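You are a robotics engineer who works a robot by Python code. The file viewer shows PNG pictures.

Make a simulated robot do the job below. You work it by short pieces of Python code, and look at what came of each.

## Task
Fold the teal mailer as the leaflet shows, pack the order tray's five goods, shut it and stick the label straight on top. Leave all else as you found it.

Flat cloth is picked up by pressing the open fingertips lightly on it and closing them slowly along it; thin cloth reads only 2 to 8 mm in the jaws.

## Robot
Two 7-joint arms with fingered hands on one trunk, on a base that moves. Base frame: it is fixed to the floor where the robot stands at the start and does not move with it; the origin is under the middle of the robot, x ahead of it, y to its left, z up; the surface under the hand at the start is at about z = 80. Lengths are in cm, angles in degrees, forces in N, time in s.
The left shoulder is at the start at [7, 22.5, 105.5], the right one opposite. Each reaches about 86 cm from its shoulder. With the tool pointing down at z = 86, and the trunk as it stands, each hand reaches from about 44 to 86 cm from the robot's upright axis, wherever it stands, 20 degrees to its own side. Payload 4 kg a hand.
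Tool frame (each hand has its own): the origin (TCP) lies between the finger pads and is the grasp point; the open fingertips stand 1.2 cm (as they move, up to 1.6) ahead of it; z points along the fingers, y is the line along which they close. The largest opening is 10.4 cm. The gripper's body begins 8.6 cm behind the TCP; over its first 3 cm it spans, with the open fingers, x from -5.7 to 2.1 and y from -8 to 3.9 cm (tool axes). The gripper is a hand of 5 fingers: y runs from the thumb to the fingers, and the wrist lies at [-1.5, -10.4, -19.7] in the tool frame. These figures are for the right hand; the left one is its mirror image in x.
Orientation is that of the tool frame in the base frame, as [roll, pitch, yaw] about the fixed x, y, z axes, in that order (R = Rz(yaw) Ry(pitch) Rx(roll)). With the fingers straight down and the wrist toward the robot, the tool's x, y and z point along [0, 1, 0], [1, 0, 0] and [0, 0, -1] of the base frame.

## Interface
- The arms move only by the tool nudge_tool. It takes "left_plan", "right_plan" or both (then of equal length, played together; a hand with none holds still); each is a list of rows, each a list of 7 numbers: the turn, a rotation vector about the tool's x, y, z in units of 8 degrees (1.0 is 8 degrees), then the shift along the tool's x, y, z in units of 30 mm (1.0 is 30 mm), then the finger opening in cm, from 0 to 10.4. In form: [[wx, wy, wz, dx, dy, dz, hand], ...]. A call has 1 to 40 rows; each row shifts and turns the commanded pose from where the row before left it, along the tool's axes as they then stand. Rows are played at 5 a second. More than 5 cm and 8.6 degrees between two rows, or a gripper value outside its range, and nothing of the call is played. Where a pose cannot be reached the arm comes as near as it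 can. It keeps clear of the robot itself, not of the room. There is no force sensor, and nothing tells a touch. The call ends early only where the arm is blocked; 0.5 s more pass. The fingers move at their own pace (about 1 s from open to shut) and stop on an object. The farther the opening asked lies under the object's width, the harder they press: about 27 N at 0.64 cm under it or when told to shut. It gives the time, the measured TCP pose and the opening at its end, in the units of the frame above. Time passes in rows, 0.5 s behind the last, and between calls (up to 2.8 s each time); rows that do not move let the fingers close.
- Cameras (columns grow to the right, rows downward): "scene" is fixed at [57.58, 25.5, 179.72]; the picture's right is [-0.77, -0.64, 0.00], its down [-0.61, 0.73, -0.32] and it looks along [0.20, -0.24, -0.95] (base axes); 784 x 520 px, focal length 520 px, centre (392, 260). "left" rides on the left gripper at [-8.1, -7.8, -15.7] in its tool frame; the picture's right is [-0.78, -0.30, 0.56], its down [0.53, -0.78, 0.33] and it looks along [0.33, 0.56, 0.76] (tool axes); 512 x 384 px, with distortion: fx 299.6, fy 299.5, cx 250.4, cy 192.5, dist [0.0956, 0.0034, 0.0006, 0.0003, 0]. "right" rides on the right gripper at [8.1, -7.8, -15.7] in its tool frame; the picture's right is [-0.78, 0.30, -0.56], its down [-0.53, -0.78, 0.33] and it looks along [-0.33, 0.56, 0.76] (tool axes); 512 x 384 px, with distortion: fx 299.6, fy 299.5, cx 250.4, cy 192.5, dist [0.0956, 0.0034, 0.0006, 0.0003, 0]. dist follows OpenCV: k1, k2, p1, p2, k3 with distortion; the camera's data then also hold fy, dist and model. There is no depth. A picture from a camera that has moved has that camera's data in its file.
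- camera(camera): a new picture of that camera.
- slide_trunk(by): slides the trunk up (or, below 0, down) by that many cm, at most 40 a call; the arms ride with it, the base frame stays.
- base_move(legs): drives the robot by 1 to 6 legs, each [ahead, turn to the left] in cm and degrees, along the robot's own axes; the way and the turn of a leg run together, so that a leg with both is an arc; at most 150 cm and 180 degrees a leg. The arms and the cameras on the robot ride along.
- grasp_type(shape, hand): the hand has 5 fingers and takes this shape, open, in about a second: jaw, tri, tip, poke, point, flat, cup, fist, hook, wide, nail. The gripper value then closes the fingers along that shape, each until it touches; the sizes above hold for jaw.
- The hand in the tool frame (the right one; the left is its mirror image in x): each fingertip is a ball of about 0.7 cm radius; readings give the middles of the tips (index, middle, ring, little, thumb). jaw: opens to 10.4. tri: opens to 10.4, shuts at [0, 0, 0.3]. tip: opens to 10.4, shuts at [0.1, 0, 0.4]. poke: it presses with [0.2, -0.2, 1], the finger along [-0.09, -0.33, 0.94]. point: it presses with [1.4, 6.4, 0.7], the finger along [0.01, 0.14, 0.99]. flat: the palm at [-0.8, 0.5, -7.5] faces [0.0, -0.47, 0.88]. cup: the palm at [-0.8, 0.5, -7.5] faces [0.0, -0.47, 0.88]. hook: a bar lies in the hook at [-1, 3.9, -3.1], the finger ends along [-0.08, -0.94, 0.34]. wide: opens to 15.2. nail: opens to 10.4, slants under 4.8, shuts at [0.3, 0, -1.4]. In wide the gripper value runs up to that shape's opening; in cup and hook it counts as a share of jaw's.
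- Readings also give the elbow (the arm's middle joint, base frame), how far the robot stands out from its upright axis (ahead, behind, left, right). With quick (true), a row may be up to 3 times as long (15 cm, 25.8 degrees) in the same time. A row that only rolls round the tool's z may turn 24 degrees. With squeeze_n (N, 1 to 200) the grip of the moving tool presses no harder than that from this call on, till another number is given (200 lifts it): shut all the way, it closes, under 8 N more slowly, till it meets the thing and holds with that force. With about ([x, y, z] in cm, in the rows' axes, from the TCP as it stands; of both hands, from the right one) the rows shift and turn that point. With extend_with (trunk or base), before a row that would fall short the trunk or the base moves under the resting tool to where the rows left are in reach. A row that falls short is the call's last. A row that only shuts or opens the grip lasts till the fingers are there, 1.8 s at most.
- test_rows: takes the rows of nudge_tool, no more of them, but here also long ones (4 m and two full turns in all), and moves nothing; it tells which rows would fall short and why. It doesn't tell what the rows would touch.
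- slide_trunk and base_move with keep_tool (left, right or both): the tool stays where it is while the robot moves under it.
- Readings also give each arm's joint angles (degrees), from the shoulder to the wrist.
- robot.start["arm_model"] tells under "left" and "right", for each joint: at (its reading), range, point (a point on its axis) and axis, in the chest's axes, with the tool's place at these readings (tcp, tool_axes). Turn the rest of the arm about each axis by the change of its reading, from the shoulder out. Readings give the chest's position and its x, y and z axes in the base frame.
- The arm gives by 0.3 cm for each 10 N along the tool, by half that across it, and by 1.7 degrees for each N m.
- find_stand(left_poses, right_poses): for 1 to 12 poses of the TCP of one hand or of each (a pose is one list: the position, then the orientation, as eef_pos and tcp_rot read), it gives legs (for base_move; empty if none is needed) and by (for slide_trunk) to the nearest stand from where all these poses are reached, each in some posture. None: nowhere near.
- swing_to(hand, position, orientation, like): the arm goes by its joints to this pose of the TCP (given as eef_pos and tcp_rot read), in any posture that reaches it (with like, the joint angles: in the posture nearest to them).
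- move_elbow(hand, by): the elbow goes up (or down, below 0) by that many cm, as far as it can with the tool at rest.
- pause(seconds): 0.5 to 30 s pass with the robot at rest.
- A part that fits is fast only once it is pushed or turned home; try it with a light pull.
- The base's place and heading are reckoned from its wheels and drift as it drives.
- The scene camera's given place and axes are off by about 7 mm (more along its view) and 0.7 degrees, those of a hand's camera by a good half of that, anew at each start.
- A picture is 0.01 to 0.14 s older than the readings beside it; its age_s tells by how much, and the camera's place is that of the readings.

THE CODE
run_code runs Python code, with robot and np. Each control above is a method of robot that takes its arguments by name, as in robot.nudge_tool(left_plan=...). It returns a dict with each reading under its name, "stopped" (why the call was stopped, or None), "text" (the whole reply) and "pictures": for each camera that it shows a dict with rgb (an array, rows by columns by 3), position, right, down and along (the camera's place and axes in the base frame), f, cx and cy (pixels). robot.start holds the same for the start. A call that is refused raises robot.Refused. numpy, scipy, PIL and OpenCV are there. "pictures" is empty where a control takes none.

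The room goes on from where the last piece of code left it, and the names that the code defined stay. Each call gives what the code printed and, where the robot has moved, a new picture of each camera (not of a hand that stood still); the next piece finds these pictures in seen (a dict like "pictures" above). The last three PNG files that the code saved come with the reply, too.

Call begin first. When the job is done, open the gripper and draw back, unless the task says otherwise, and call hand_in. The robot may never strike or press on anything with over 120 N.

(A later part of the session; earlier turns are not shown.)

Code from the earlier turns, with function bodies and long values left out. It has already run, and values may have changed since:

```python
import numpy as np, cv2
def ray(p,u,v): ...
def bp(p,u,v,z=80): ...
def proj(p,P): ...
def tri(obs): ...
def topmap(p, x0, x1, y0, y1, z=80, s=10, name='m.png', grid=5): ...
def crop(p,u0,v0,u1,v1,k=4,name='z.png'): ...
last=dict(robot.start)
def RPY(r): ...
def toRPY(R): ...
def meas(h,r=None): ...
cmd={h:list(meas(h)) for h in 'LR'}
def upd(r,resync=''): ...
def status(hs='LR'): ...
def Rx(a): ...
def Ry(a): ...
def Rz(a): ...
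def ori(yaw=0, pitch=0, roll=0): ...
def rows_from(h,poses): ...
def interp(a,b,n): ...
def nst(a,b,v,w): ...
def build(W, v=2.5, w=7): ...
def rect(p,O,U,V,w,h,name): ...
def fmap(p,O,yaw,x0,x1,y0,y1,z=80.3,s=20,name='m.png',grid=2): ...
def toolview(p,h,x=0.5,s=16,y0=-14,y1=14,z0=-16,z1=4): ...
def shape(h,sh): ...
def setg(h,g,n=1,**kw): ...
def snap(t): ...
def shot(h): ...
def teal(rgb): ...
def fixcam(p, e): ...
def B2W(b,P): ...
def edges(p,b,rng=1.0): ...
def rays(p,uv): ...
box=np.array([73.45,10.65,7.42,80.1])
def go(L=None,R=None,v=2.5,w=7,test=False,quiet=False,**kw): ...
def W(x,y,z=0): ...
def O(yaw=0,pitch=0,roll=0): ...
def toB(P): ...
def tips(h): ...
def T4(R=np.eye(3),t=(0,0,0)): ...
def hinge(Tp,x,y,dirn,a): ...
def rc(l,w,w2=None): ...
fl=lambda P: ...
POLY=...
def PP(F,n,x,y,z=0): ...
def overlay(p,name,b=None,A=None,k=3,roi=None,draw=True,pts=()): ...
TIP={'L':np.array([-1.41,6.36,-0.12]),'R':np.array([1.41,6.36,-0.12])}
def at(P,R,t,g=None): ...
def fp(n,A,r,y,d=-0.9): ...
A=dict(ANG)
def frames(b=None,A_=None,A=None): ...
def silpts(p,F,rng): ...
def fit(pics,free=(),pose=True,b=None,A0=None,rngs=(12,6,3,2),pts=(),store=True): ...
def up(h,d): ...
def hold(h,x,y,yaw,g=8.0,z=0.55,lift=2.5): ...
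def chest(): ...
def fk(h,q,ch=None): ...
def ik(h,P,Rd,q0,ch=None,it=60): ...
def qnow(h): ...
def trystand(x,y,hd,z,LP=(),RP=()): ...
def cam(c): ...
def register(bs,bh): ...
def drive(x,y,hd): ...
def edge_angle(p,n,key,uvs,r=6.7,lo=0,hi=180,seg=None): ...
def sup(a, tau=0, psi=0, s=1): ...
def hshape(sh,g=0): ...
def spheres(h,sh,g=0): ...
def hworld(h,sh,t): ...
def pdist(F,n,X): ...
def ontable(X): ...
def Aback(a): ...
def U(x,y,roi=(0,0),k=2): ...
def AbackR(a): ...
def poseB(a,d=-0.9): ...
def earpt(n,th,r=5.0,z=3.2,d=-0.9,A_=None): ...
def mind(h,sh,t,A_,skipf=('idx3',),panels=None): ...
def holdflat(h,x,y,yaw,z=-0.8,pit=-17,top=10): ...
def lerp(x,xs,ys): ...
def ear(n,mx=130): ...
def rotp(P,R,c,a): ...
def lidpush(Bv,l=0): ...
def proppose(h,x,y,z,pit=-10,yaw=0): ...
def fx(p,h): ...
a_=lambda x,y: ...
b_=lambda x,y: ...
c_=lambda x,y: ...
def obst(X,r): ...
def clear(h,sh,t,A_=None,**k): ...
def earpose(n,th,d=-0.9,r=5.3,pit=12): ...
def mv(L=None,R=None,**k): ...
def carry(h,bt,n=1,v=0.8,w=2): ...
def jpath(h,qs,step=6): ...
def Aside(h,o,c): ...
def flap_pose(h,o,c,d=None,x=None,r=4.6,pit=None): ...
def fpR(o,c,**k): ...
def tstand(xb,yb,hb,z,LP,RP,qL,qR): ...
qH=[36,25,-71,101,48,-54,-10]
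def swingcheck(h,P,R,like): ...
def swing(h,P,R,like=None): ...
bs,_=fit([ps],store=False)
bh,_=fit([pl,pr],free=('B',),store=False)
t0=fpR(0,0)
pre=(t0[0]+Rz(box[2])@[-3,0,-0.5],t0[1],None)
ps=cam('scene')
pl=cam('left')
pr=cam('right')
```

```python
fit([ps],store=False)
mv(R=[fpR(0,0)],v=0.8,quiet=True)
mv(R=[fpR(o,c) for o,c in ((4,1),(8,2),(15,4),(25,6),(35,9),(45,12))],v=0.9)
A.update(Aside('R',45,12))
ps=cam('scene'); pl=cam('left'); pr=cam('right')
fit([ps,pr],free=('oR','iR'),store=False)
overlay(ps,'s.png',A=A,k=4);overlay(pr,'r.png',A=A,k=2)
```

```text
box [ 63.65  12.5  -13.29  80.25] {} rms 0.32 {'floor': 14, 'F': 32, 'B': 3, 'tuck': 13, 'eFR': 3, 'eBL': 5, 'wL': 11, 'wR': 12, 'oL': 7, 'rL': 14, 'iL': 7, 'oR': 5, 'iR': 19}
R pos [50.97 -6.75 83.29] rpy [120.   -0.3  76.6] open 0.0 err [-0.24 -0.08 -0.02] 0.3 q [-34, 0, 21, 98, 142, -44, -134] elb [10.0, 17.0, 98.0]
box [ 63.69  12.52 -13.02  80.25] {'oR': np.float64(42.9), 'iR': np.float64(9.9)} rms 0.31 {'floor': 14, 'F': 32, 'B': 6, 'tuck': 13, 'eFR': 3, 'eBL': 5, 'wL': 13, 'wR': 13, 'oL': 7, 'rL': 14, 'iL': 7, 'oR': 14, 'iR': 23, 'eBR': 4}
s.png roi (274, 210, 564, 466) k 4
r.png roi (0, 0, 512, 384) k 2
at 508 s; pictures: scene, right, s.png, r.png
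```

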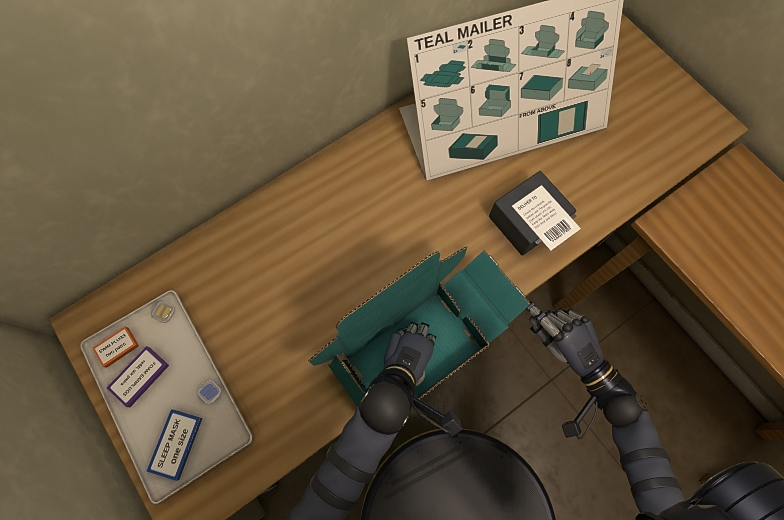

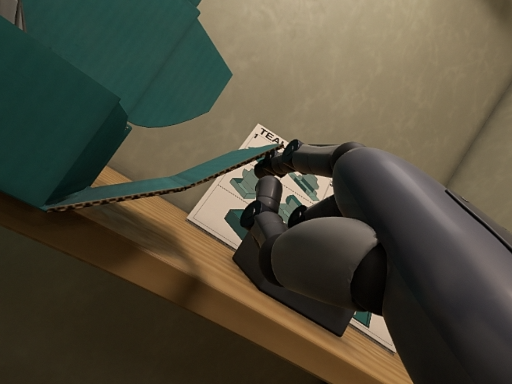

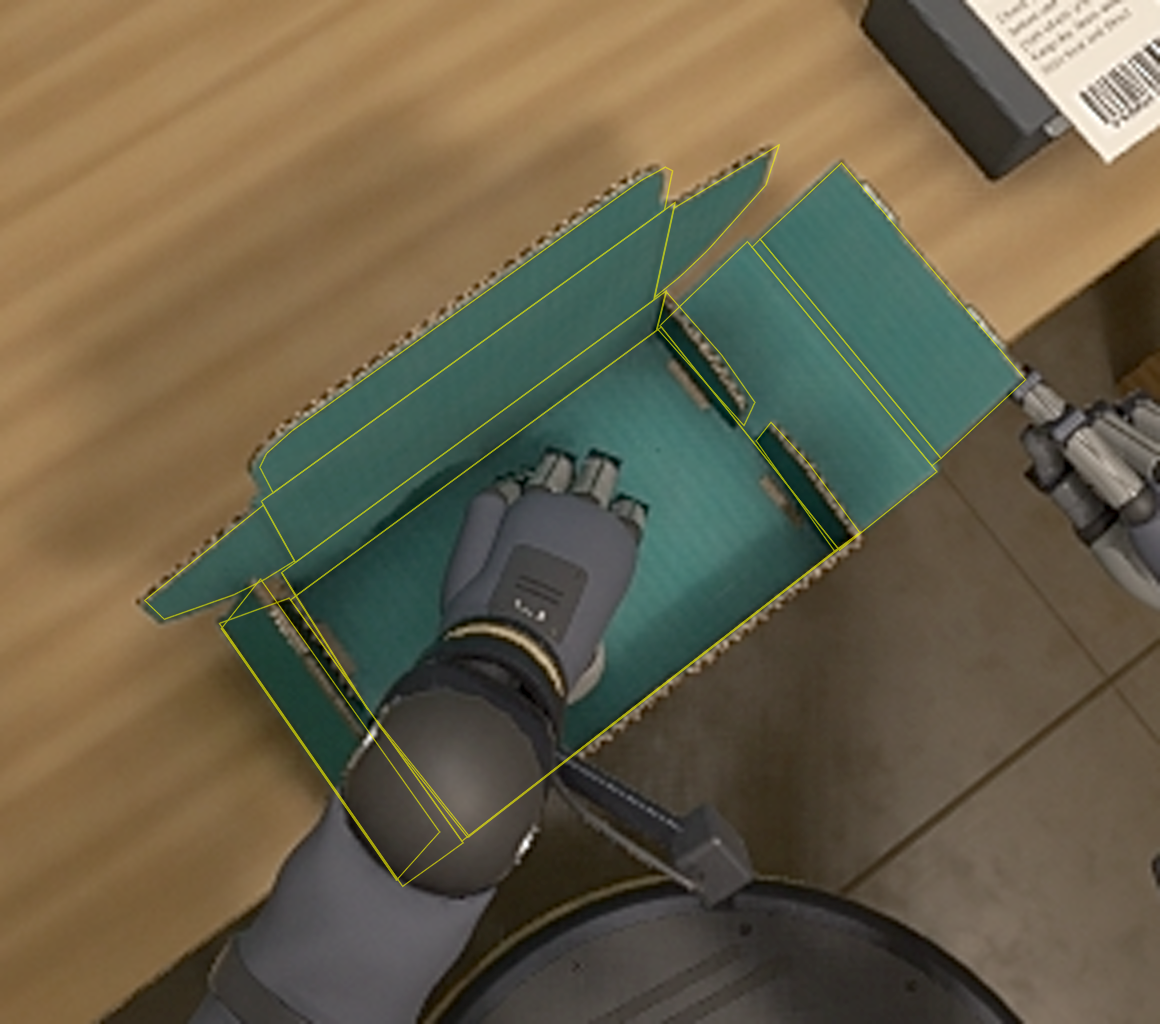

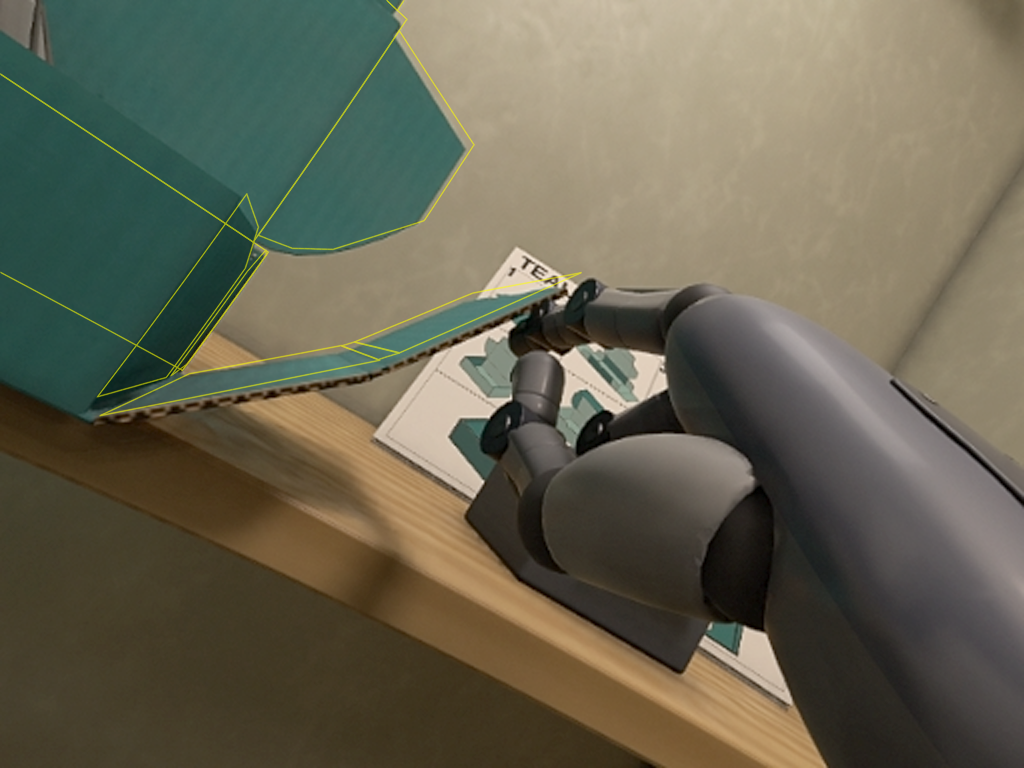

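```python
mv(R=[fpR(o,c,r=4.2) for o,c in ((52,14),(60,16),(70,18),(80,20),(90,24))],v=0.9)
A.update(Aside('R',89,22))
ps=cam('scene'); pl=cam('left'); pr=cam('right')
fit([ps,pr],free=('oR','iR'),store=False)
overlay(ps,'s.png',A=A,k=4);overlay(pr,'r.png',A=A,k=2);overlay(pl,'l.png',A=A,k=2,draw=False)
```

```text
R pos [53.16  2.91 86.76] rpy [124.   -0.2  76.8] open 0.0 err [ 0.04 -0.13  0.01] 0.2 q [-44, -1, 6, 114, 146, -28, -146] elb [7.0, 20.0, 101.0]
box [ 63.66  12.54 -13.13  80.25] {'oR': np.float64(94.8), 'iR': np.float64(10.6)} rms 0.52 {'floor': 16, 'F': 37, 'B': 4, 'tuck': 13, 'eFR': 7, 'eBL': 6, 'eBR': 2, 'wL': 13, 'wR': 12, 'oL': 7, 'rL': 14, 'iL': 8, 'oR': 6, 'rR': 3, 'iR': 1}
s.png roi (274, 210, 525, 466) k 4
r.png roi (0, 0, 512, 384) k 2
l.png roi (0, 0, 512, 384) k 2
at 511 s; pictures: scene, right, s.png, r.png, l.png
```

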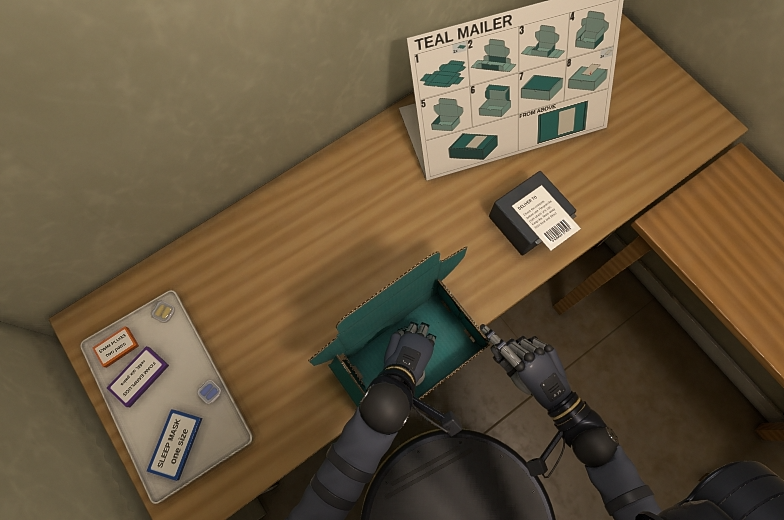

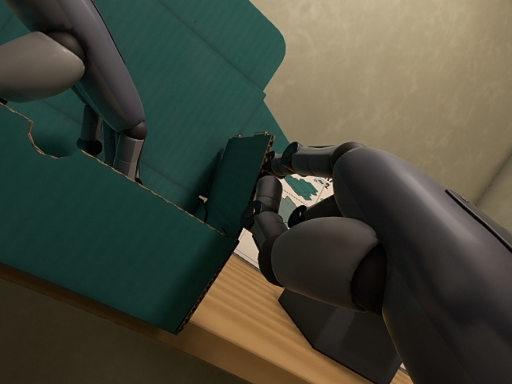

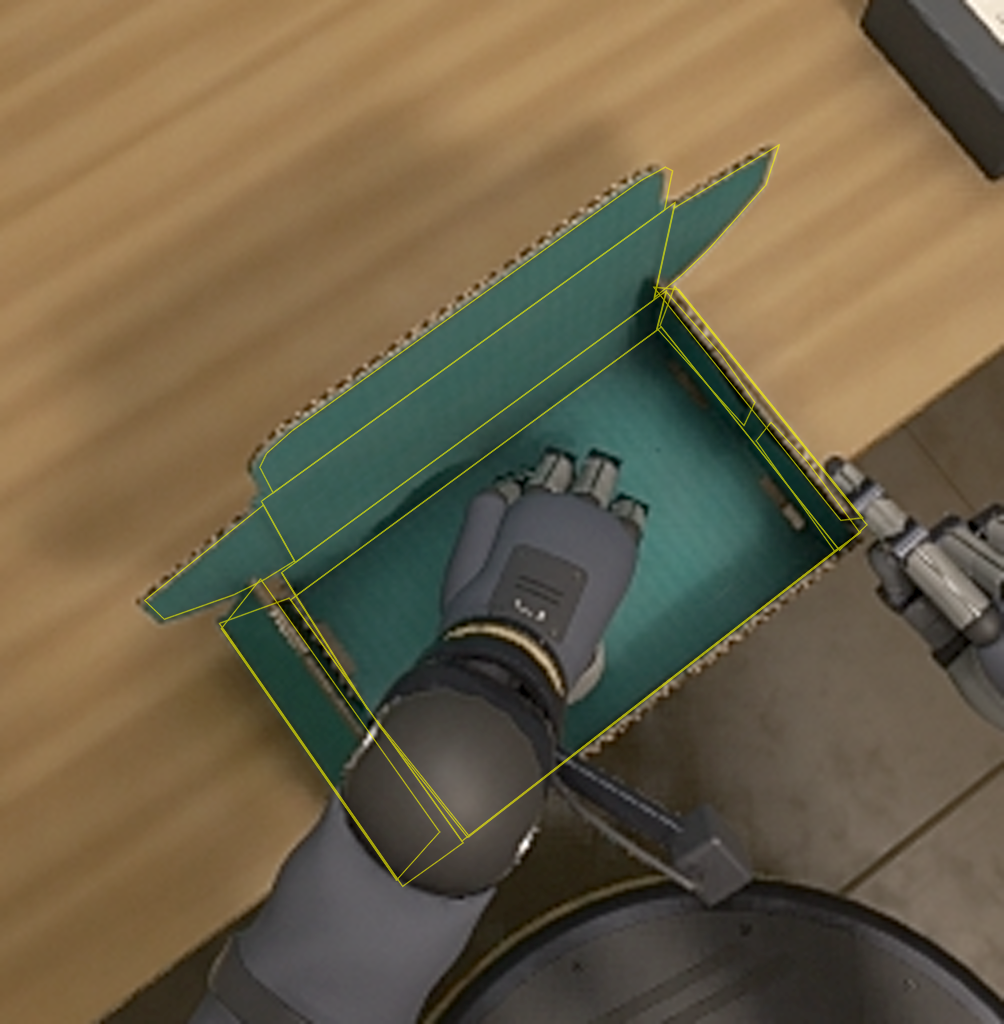

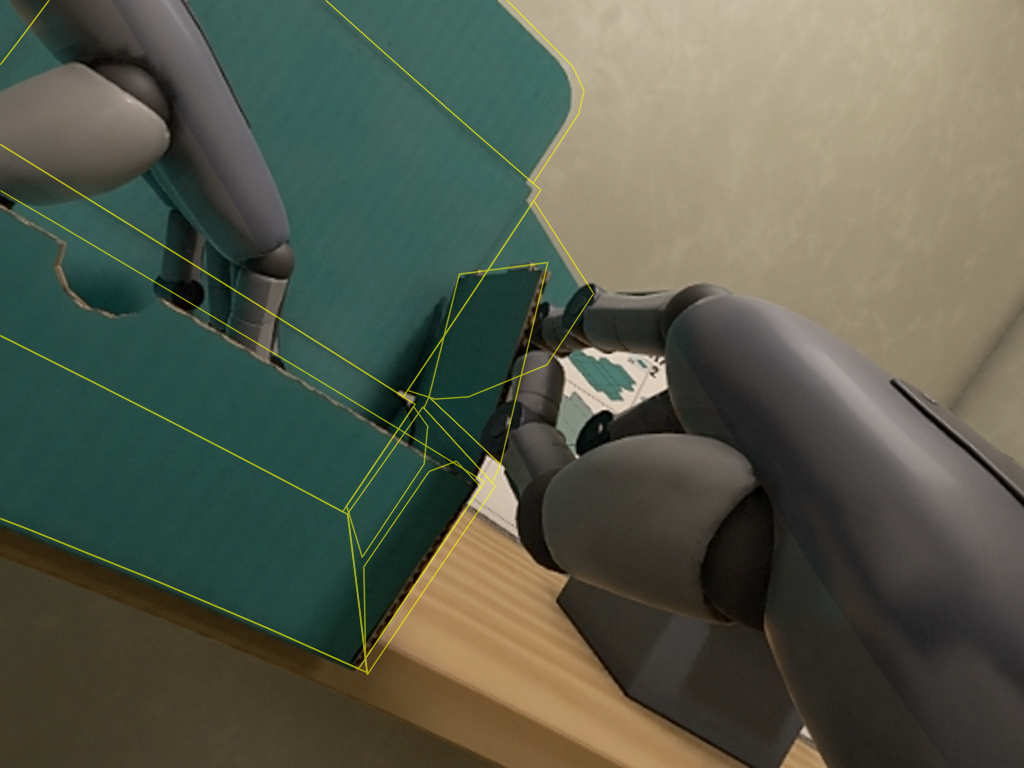

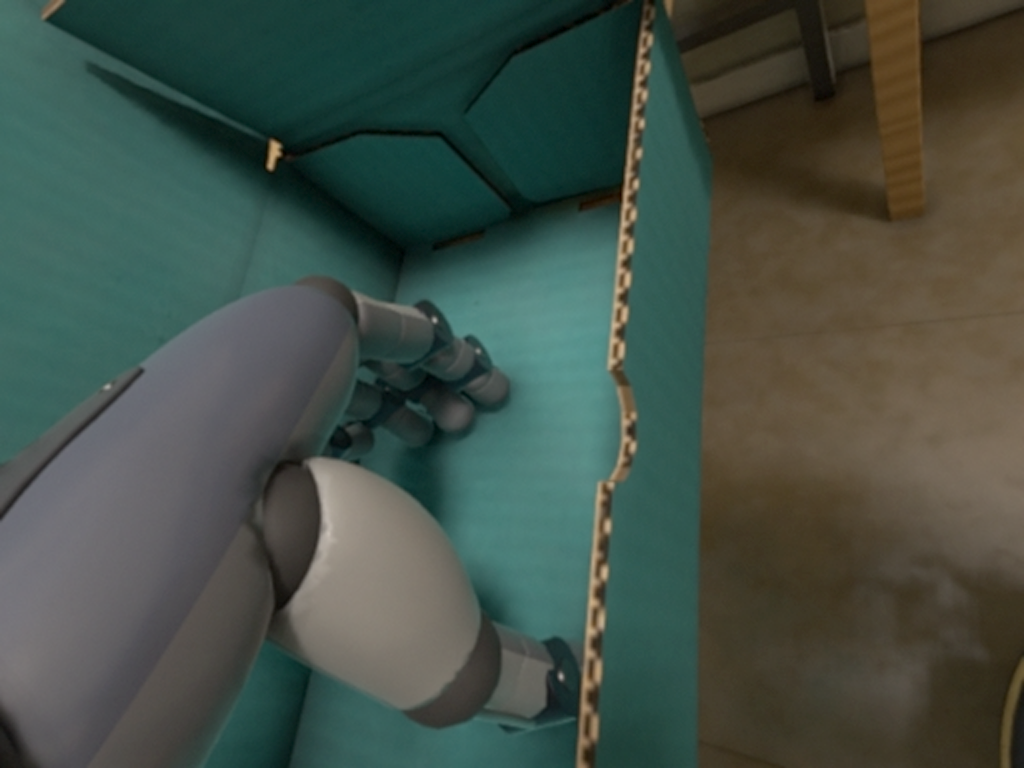

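```python
print(mind('L','jaw',(meas('L')[0],meas('L')[1],8),Aside('R',90,90),skipf=(),panels=['iR']))
mv(R=[fpR(90,c,r=4.4) for c in (32,42,52,62,72,82,92)],v=0.8)
A.update(Aside('R',90,90))
ps=cam('scene'); pl=cam('left'); pr=cam('right')
overlay(ps,'s.png',A=A,k=4);overlay(pl,'l.png',A=A,k=2,draw=False)
```

```text
(np.float64(0.6), 'iR:idx1')
R pos [53.87  6.7  83.38] rpy [124.1  -0.2  76.6] open 0.0 err [-0.15 -0.12  0.29] 0.2 q [-43, -2, -1, 107, 158, -30, -162] elb [7.0, 21.0, 101.0]
s.png roi (274, 210, 524, 466) k 4
l.png roi (0, 0, 512, 384) k 2
at 514 s; pictures: scene, right, s.png, l.png
```

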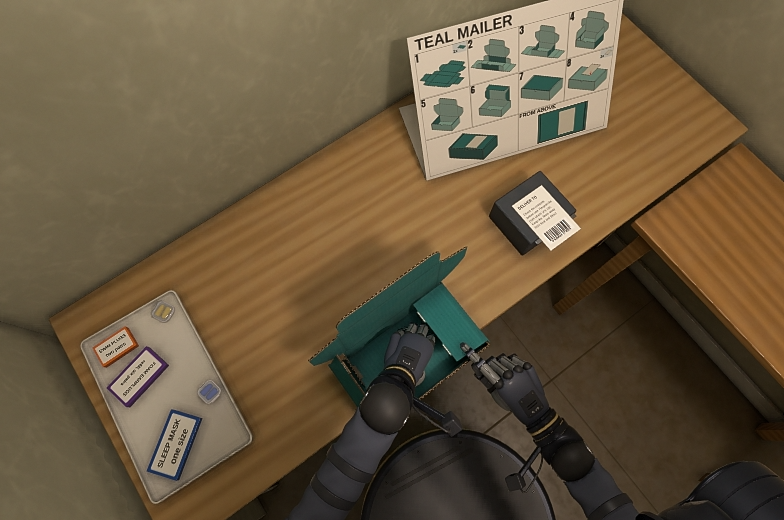

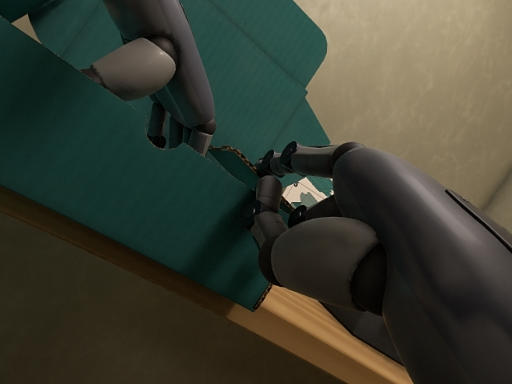

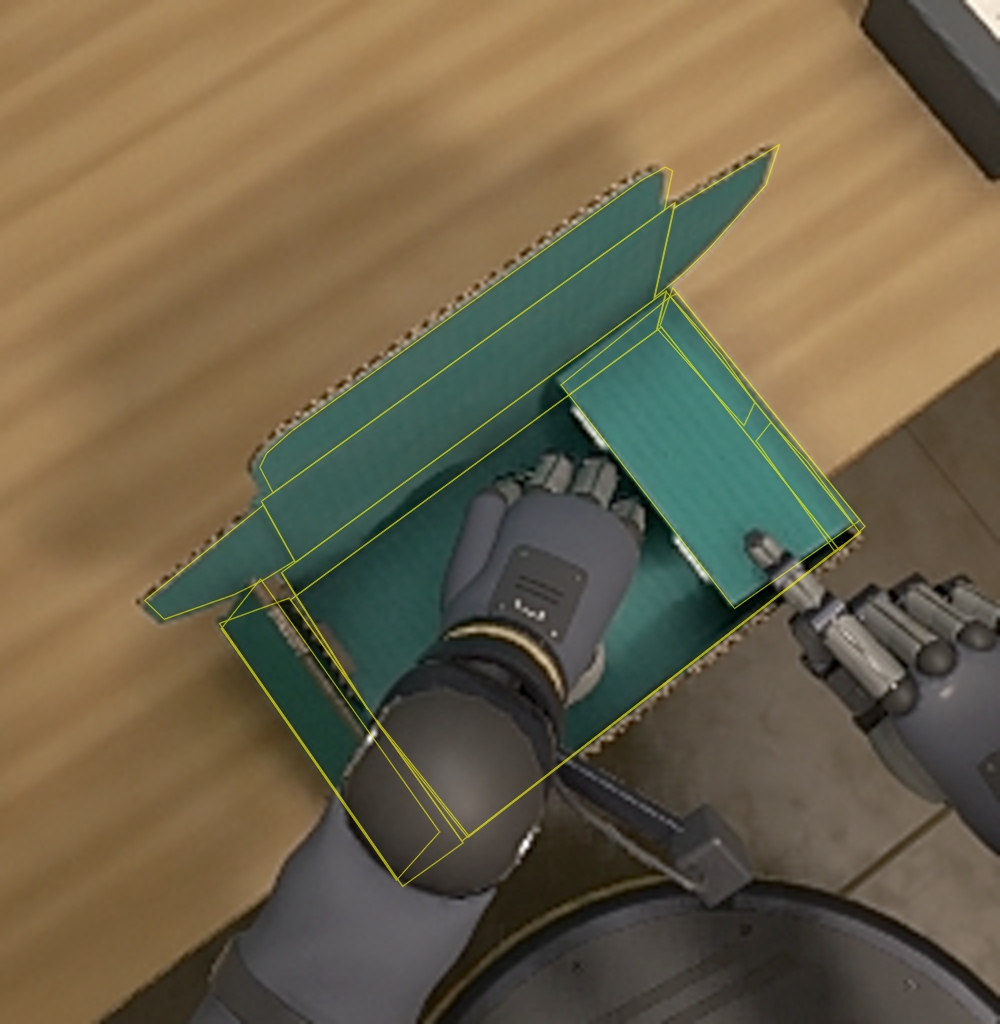

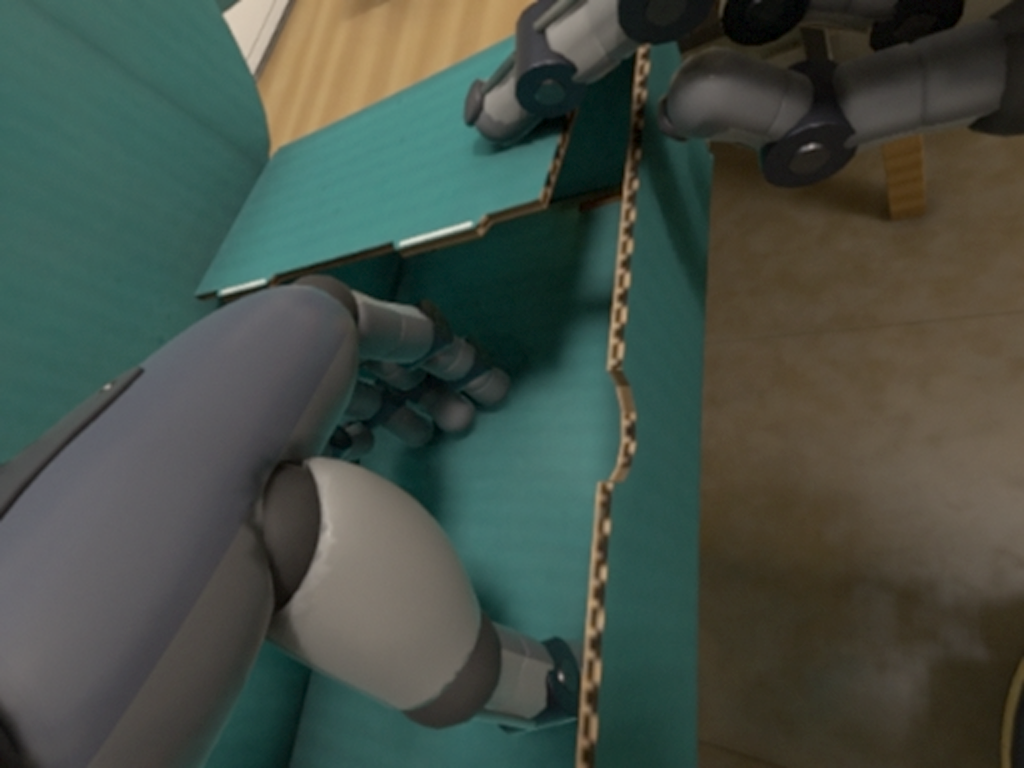

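```python
path=[flap_pose('R',o,c,d=-0.9,pit=56,x=-4.6,r=4.4) for o,c in ((88,78),(82,66),(74,56),(64,48),(56,40))]
mv(R=path,v=0.9)
mv(R=(cmd['R'][0]+Rz(box[2])@[-6,-1,0],None,None),v=1.5,quiet=True)
ps=cam('scene'); pl=cam('left'); pr=cam('right')
A.update(Aside('R',62,50))
fit([ps,pr],free=('F','B','oR'),store=False)
overlay(ps,'s.png',A=A,k=4); overlay(pr,'r.png',A=A,k=2)
for x in (-9.5,-7.7,-3,0): clear('R','point',at(W(x,0,3.2),O(0,48),TIP['R']),A,other=('L','jaw',(W(-1,1.6,16),O(-60,0),8)),skip=('F','floor'),lab=x)
```

```text
R pos [51.84 -2.36 85.98] rpy [124.3  -0.1  76.8] open 9.62 err [-0.04 -0.13  0.13] 0.3 q [-42, 3, 12, 111, 146, -30, -138] elb [7.0, 18.0, 100.0]
box [ 63.64  12.52 -13.03  80.25] {'F': np.float64(88.8), 'B': np.float64(88.5), 'oR': np.float64(67.0)} rms 0.40 {'floor': 18, 'F': 36, 'B': 4, 'tuck': 13, 'eFR': 4, 'eBL': 5, 'wL': 13, 'wR': 11, 'oL': 7, 'rL': 14, 'iL': 7, 'oR': 24, 'rR': 22, 'iR': 13, 'eBR': 1}
s.png roi (274, 210, 537, 466) k 4
r.png roi (0, 0, 512, 384) k 2
-9.5 R 
-7.7 R 
-3 R 
0 R
at 519 s; pictures: scene, right, s.png, r.png
```

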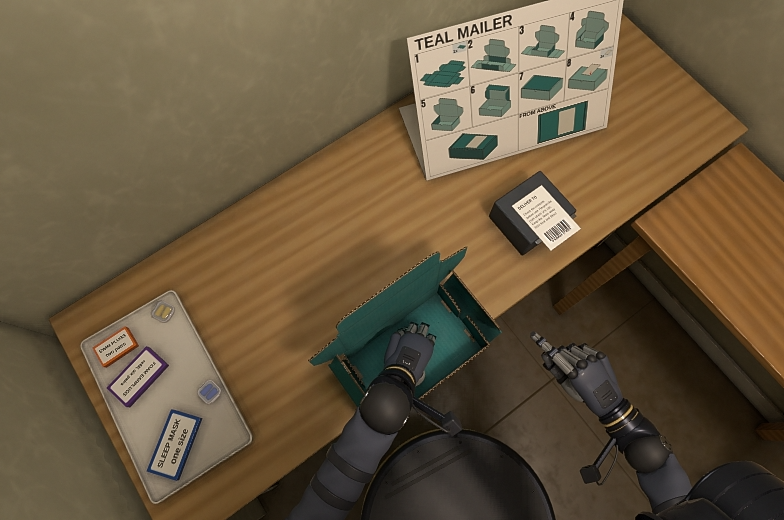

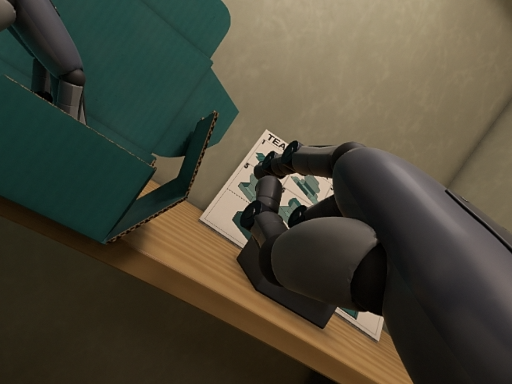

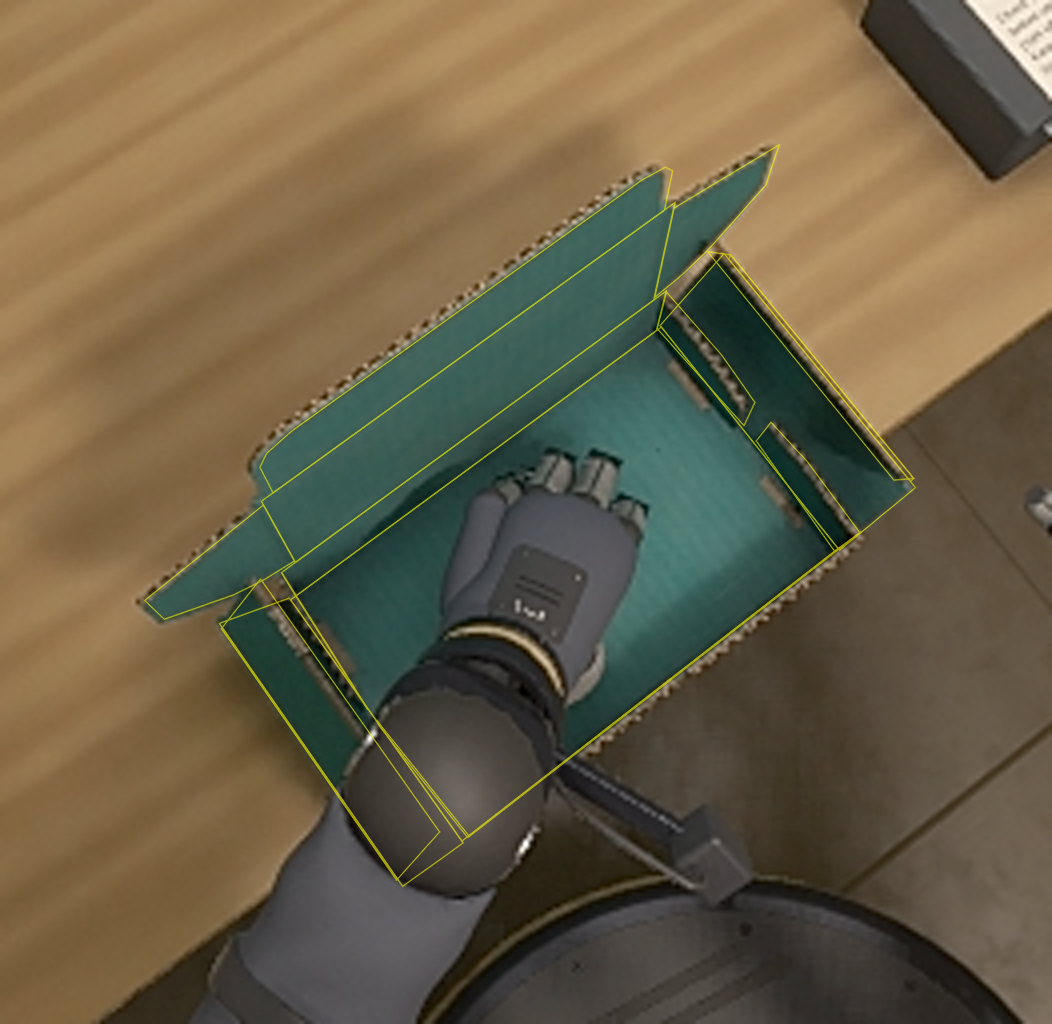

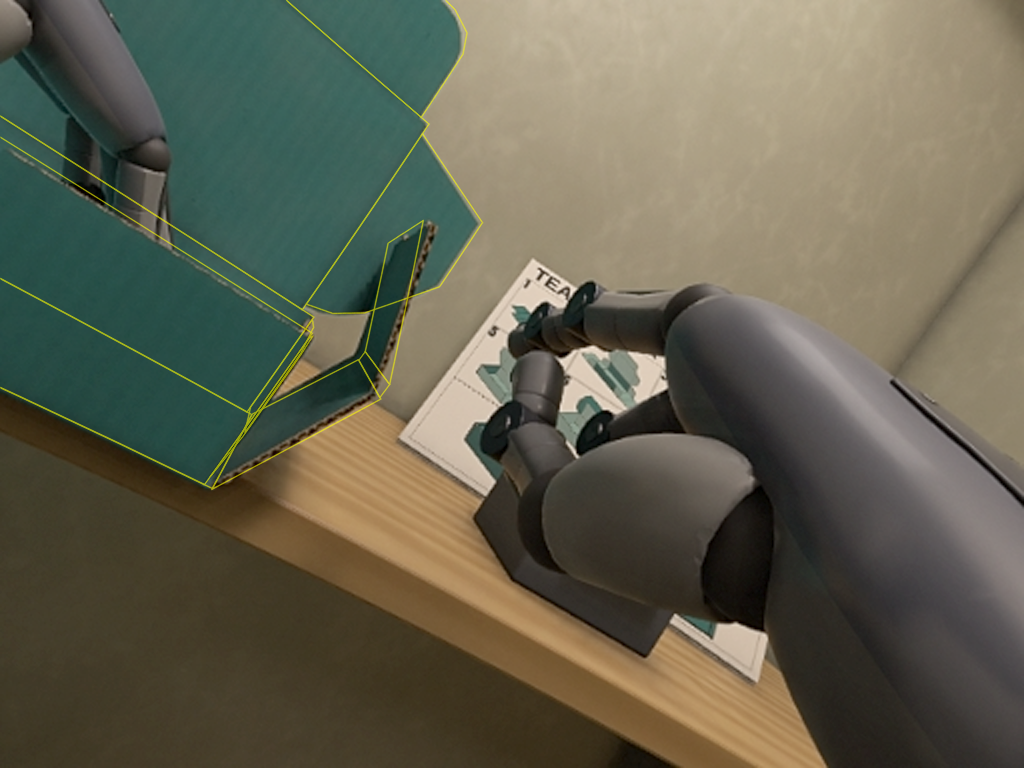

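```python
A.update(Aside('R',63,45))
mv(L=[up('L',1.5),up('L',4)],v=1.0,quiet=True)
mv(L=[(W(-1.3,1.6,13),),(W(-2,1.6,18),)],v=2,quiet=True)
Rp=O(0,48)
mv(R=[at(W(-11,-10,6),O(0,52),TIP['R']),at(W(-10,0,3.2),Rp,TIP['R'])],v=2)
mv(R=[at(W(-0.7,0,3.2),Rp,TIP['R'])],v=0.8)
mv(R=[at(W(-4,0,3.6),Rp,TIP['R'])],v=1.2,quiet=True)
b0=box.copy(); b0[:2]=W(7,0)[:2]
ps=cam('scene'); pl=cam('left'); pr=cam('right')
fit([ps],b=b0); overlay(ps,'s.png',A=A,k=4); overlay(pl,'l.png',A=A,k=2)
```

```text
R pos [49.47 14.33 79.07] rpy [132.2  -0.1  76.8] open 9.62 err [-0.09 -0.06  0.23] 0.2 q [-51, -6, -7, 105, 160, -31, -173] elb [5.0, 25.0, 104.0]
R pos [58.72 12.18 78.97] rpy [132.   -0.1  76.8] open 9.62 err [ 0.11 -0.07  0.13] 0.1 q [-38, -8, -8, 101, 157, -20, -170] elb [11.0, 23.0, 100.0]
box [ 70.68  11.27 -11.33  80.25] {} rms 0.46 {'B': 4, 'tuck': 14, 'eFR': 2, 'eBL': 6, 'eBR': 1, 'wL': 13, 'wR': 13, 'oL': 12, 'rL': 22, 'iL': 13, 'oR': 7, 'rR': 12, 'iR': 16}
s.png roi (248, 179, 509, 434) k 4
l.png roi (0, 0, 512, 384) k 2
at 529 s; pictures: scene, right, left, s.png, l.png
```

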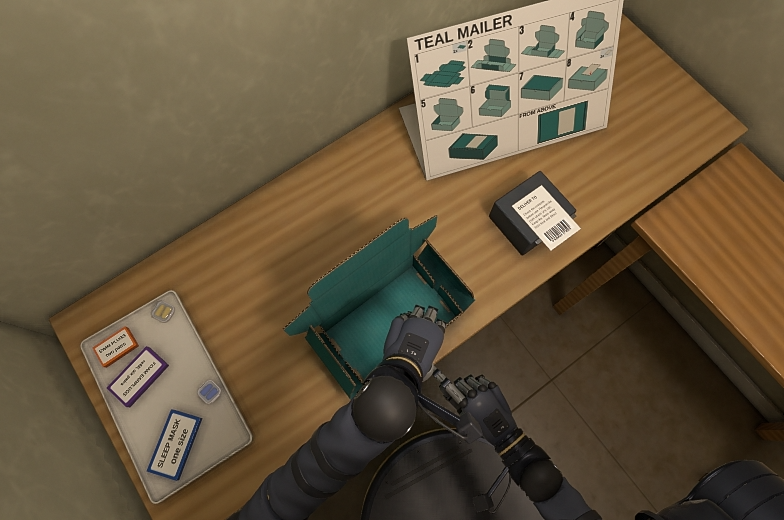

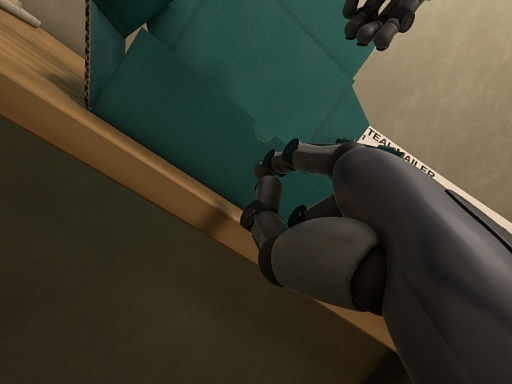

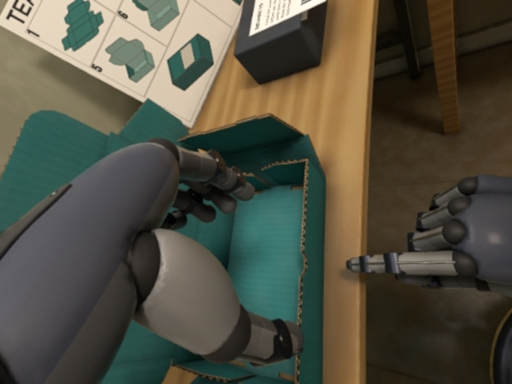

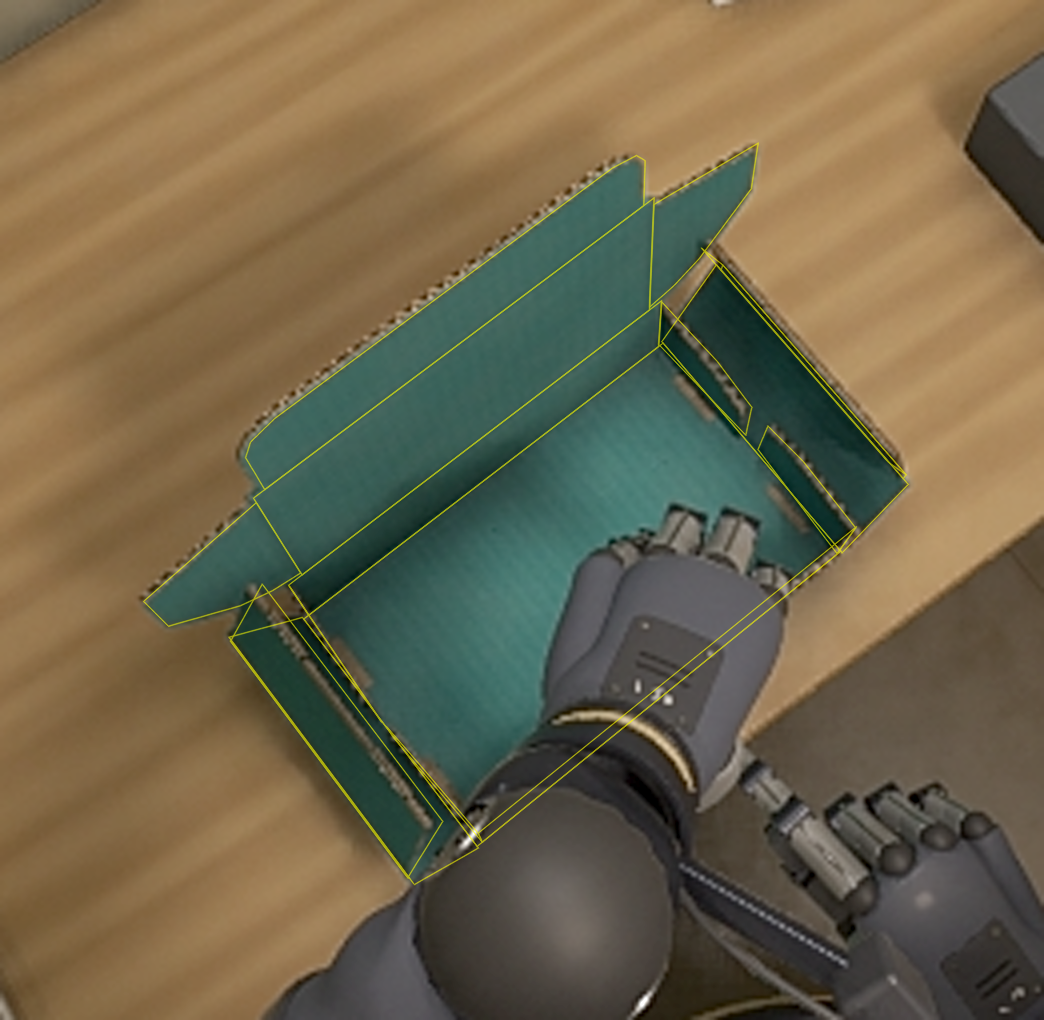

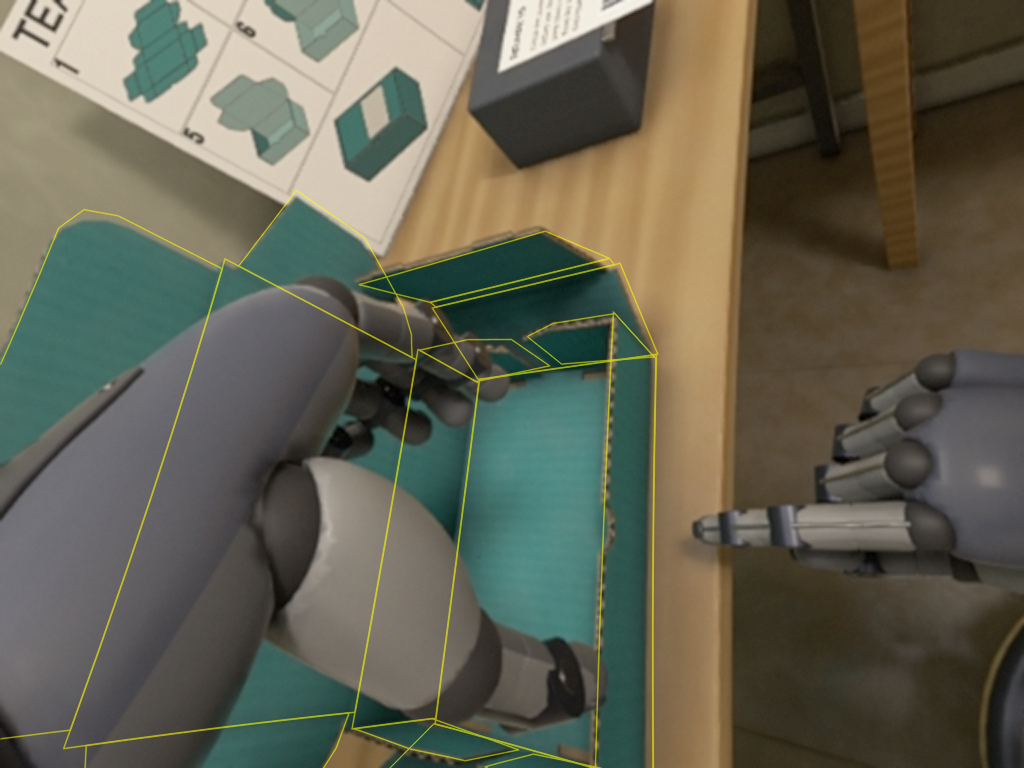

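```python
def jt(g):
    J=hshape('jaw',g); return np.array(J[1][2]),np.array(J[4][-1])
for g in (0,2,6,10): print(g,jt(g))
def rollpose(h,o,c,p,r=5.0,ths=0.95,x=-1.3,d=-0.9,g=None):
    s_=1 if h=='L' else -1; R=O(-90*s_,p); Ac=Aside(h,o,c)
    tip=toB(fp('i'+h,Ac,r,0,d))
    if g is None:
        D=(11.25+ths-s_*tip[1])/np.cos(np.radians(p)); g=float(np.clip(D-1.5,0,10.4))
    m,t=jt(g); m=m.copy(); m[0]=0
    return at(W(x,tip[1],tip[2]),R,m,g)
for o,c in ((63,45),(75,58),(85,72),(90,90),(90,110),(90,130),(90,150),(90,165),(90,180)):
    out=[]
    for p in (0,10,20,30,40,50):
        t=rollpose('R',o,c,p,g=None if c>=90 else 7); th=toB(t[0]+t[1]@jt(t[2])[1])
        m=mind('R','jaw',t,Aside('R',o,c),skipf=('idx3','mid3','ring3','lit3','th2'))
        out.append('p%d g%.1f thz%.1f %s %s'%(p,t[2],th[2],m[0],m[1]))
    print(o,c,' | '.join(out))
```

```text
0 (array([-1.1 ,  0.6 ,  0.45]), array([ 0.  , -0.75,  0.3 ]))
2 (array([-1.06,  1.64,  0.43]), array([ 0.  , -1.73,  0.27]))
6 (array([-1.02,  3.7 ,  0.4 ]), array([ 0.  , -3.7 ,  0.23]))
10 (array([-1.09,  5.7 ,  0.4 ]), array([ 0.  , -5.7 ,  0.25]))
63 45 p0 g7.0 thz11.9 -0.7 iR:mid2 | p10 g7.0 thz10.4 -0.4 iR:mid2 | p20 g7.0 thz9.0 -0.1 iR:mid2 | p30 g7.0 thz7.7 0.2 iR:mid2 | p40 g7.0 thz6.5 0.5 iR:mid2 | p50 g7.0 thz5.4 0.8 iR:mid2
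75 58 p0 g7.0 thz11.6 0.1 iR:mid2 | p10 g7.0 thz10.2 0.4 iR:mid2 | p20 g7.0 thz8.8 0.6 iR:mid2 | p30 g7.0 thz7.4 0.9 iR:mid2 | p40 g7.0 thz6.2 1.1 iR:mid2 | p50 g7.0 thz5.1 1.3 iR:mid2
85 72 p0 g7.0 thz10.3 0.7 iR:mid2 | p10 g7.0 thz8.8 1.0 iR:mid2 | p20 g7.0 thz7.4 1.2 iR:mid2 | p30 g7.0 thz6.1 1.4 iR:mid2 | p40 g7.0 thz4.8 1.5 iR:mid2 | p50 g7.0 thz3.8 1.5 iR:idx2
90 90 p0 g4.9 thz8.3 1.1 iR:mid2 | p10 g5.0 thz7.2 1.3 iR:mid2 | p20 g5.3 thz6.0 1.5 iR:mid2 | p30 g5.9 thz4.6 1.5 oR:th1 | p40 g6.9 thz2.9 1.3 iR:idx2 | p50 g8.5 thz0.7 0.9 iR:idx2
90 110 p0 g5.0 thz6.5 1.4 rR:th1 | p10 g5.1 thz5.3 1.1 oR:th1 | p20 g5.4 thz4.1 1.3 oR:th1 | p30 g6.0 thz2.7 1.3 iR:idx2 | p40 g7.0 thz1.0 1.0 iR:idx2 | p50 g8.6 thz-1.3 0.4 iR:idx2
90 130 p0 g4.5 thz4.7 0.7 oR:th1 | p10 g4.6 thz3.7 1.0 oR:th1 | p20 g4.8 thz2.6 1.3 iR:idx2 | p30 g5.4 thz1.3 1.0 iR:idx2 | p40 g6.3 thz-0.3 0.6 iR:idx2 | p50 g7.8 thz-2.4 -0.6 rR:idx1
90 150 p0 g3.4 thz3.2 0.6 eFR:th1 | p10 g3.4 thz2.4 1.0 oR:th1 | p20 g3.7 thz1.5 0.8 iR:idx2 | p30 g4.1 thz0.5 0.4 iR:lit1 | p40 g4.9 thz-0.8 -0.6 iR:lit1 | p50 g6.1 thz-2.6 -0.9 iR:idx1
90 165 p0 g2.3 thz2.4 0.5 eFR:th1 | p10 g2.3 thz1.8 0.6 iR:idx2 | p20 g2.5 thz1.1 0.1 iR:lit2 | p30 g2.8 thz0.3 -0.8 iR:lit1 | p40 g3.4 thz-0.7 -0.9 rR:idx1 | p50 g4.4 thz-2.0 -0.9 rR:mid1
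90 180 p0 g1.0 thz1.9 0.3 iR:lit2 | p10 g1.0 thz1.5 -0.2 iR:lit2 | p20 g1.2 thz1.0 -0.9 iR:lit2 | p30 g1.4 thz0.5 -1.0 rR:idx1 | p40 g1.8 thz-0.1 -1.0 rR:mid1 | p50 g2.4 thz-1.0 -0.9 eBR:ring2
at 529 s; pictures: none, as the robot has not moved
```

```python
SCH=[(58,38,35,7),(63,45,35,7),(75,58,35,7),(85,72,32,6.6),(90,90,28,None),(90,110,20,None),(90,130,14,None),(90,150,9,None),(90,165,5,None),(90,180,0,None)]
def hdist(a,b):
    n1,X1,r1=hworld(*a); n2,X2,r2=hworld(*b); D=np.linalg.norm(X1[:,None]-X2,axis=2)-r1[:,None]-r2; i,j=np.unravel_index(D.argmin(),D.shape); return round(D[i,j],1),n1[i]+'-'+n2[j]
RR=[rollpose('R',o,c,p,g=g) for o,c,p,g in SCH]
for yaw in (-60,-45,-30,-15,0):
  for g in (6,3):
    best=None
    for x in (-1.5,-0.5,0.5,1.5):
      for y in (1,2,3,4,5):
        t=(W(x,y,1.2),O(yaw,0),g)
        m=mind('L','jaw',t,A,skipf=(),panels=['F','B','lid','iL','oL','eFL','eBL','wL'])
        hd=min(hdist(('L','jaw',t),('R','jaw',r_)) for r_ in RR[4:8])
        sc=min(m[0],hd[0]-0.5)
        if best is None or sc>best[0]: best=(round(sc,1),m,hd,x,y)
    print(yaw,g,best)
```

```text
-60 6 (np.float64(1.0), (np.float64(1.0), 'iL:flange'), (np.float64(1.6), 'idx1-mid2'), -1.5, 2)
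-60 3 (np.float64(1.0), (np.float64(1.0), 'iL:flange'), (np.float64(2.0), 'idx1-mid2'), -1.5, 2)
-45 6 (np.float64(1.2), (np.float64(1.2), 'F:th1'), (np.float64(2.1), 'idx1-mid2'), -1.5, 2)
-45 3 (np.float64(1.6), (np.float64(1.6), 'F:thenar'), (np.float64(2.3), 'idx1-mid2'), -1.5, 2)
-30 6 (np.float64(1.0), (np.float64(1.0), 'B:lit2'), (np.float64(2.2), 'palm-mid2'), -0.5, 1)
-30 3 (np.float64(2.0), (np.float64(2.0), 'B:lit1'), (np.float64(3.2), 'palm-mid1'), -0.5, 2)
-15 6 (np.float64(1.1), (np.float64(1.1), 'B:mid1'), (np.float64(2.7), 'palm-mid2'), -0.5, 1)
-15 3 (np.float64(2.0), (np.float64(2.0), 'F:th1'), (np.float64(2.7), 'palm-mid2'), -0.5, 1)
0 6 (np.float64(1.1), (np.float64(1.1), 'B:mid1'), (np.float64(3.2), 'palm-mid2'), -0.5, 1)
0 3 (np.float64(2.0), (np.float64(2.0), 'F:th1'), (np.float64(3.2), 'palm-mid2'), -0.5, 1)
at 529 s; pictures: none, as the robot has not moved
```

```python
LL=[rollpose('L',o,c,p,g=g) for o,c,p,g in SCH]
hL=(W(-0.5,2,0.5),O(-30,0),4); hR=(W(-0.5,-2,0.5),O(30,0),4)
b=toB([28.3,35.13,80]); print(b)
qS=[10,30,-40,90,60,-30,-30]
for st in ((b[0],b[1],-23.3-box[2]),(-43,0,0),(-40,-3,0)):
    tstand(*st,126.5,[hL,LL[0],LL[4],LL[-1]],[hR,RR[0],RR[4],RR[-1]],qH,qH)
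```

```text
[-46.25  15.07  -0.25]
stand [28.3 35.1] -23.3 126.5
  L err 0.0 [ 24  11 -57  96   2 -72  43] elb [59. 52. 97.] wall 66 wr(base) [ 38.   1. 100.]
  L err 0.0 [  90   50 -145  100   43   39   20] elb [ 74.  67. 125.] wall 85 wr(base) [ 40.  33. 100.]
  L err 0.0 [  84   37 -134   98   54   22   15] elb [ 76.  60. 122.] wall 78 wr(base) [ 43.  22. 100.]
  L err 0.0 [  94   21 -145   98   61    1   24] elb [ 77.  50. 127.] wall 69 wr(base) [ 44.  16. 102.]
  R err 0.0 [ 30  34 -59 101  34 -53  14] elb [ 33. -10. 102.] wall -2 wr(base) [ 42. -15. 100.]
  R err 0.0 [  48   40  -56   48  134  -93 -109] elb [ 36. -15. 110.] wall -6 wr(base) [ 57. -43. 100.]
  R err 0.0 [ 45  40 -60  68 127 -74 -99] elb [ 36. -14. 108.] wall -5 wr(base) [ 54. -32. 100.]
  R err 0.0 [ 53  41 -75  78 102 -63 -79] elb [ 37. -15. 111.] wall -6 wr(base) [ 53. -26. 102.]
stand [28.5 19.7] -11.3 126.5
  L err 0.0 [ 20  26 -59 110  11 -66  35] elb [54. 51. 98.] wall 64 wr(base) [ 34.   9. 100.]
  L err 0.0 [  88   55 -140   91   17   53   38] elb [ 64.  62. 124.] wall 78 wr(base) [ 43.  39. 100.]
  L err 0.0 [  85   44 -136   97   21   33   37] elb [ 68.  57. 123.] wall 74 wr(base) [ 43.  28. 100.]
  L err 0.0 [  95   30 -147  101   -8   10   77] elb [ 71.  50. 127.] wall 67 wr(base) [ 43.  21. 102.]
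  R err 0.0 [ 20  26 -59 110  11 -66  35] elb [ 40. -19.  98.] wall -9 wr(base) [ 34.  -9. 100.]
  R err 0.0 [  88   55 -140   91   17   53   38] elb [ 45. -33. 124.] wall -22 wr(base) [ 43. -39. 100.]
  R err 0.0 [  85   44 -136   97   21   33   37] elb [ 51. -30. 123.] wall -18 wr(base) [ 43. -28. 100.]
  R err 0.0 [  95   30 -147  101   -8   10   77] elb [ 57. -25. 127.] wall -11 wr(base) [ 43. -21. 102.]
stand [30.9 16.2] -11.3 126.5
  L err 0.0 [ 16  32 -58 116   9 -65  36] elb [54. 51. 99.] wall 64 wr(base) [ 31.  12. 100.]
  L err 0.0 [  80   65 -129   93    3   54   44] elb [ 62.  63. 123.] wall 78 wr(base) [ 40.  42. 100.]
  L err 0.0 [  79   54 -128  102    4   32   47] elb [ 67.  58. 121.] wall 75 wr(base) [ 40.  31. 100.]
  L err 0.0 [  94   39 -146  107  -34    9   95] elb [ 72.  51. 127.] wall 69 wr(base) [ 40.  24. 102.]
  R err 0.0 [ 18  22 -62 111   5 -69  38] elb [ 42. -20.  97.] wall -10 wr(base) [ 31.  -6. 100.]
  R err 0.0 [  81   60 -130   99    8   45   42] elb [ 45. -38. 122.] wall -27 wr(base) [ 40. -36. 100.]
  R err 0.0 [  78   46 -127  103   11   24   43] elb [ 52. -34. 120.] wall -22 wr(base) [ 40. -25. 100.]
  R err 0.0 [  95   26 -147  107   -8    2   79] elb [ 60. -27. 127.] wall -12 wr(base) [ 40. -18. 102.]
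at 529 s; pictures: none, as the robot has not moved
```

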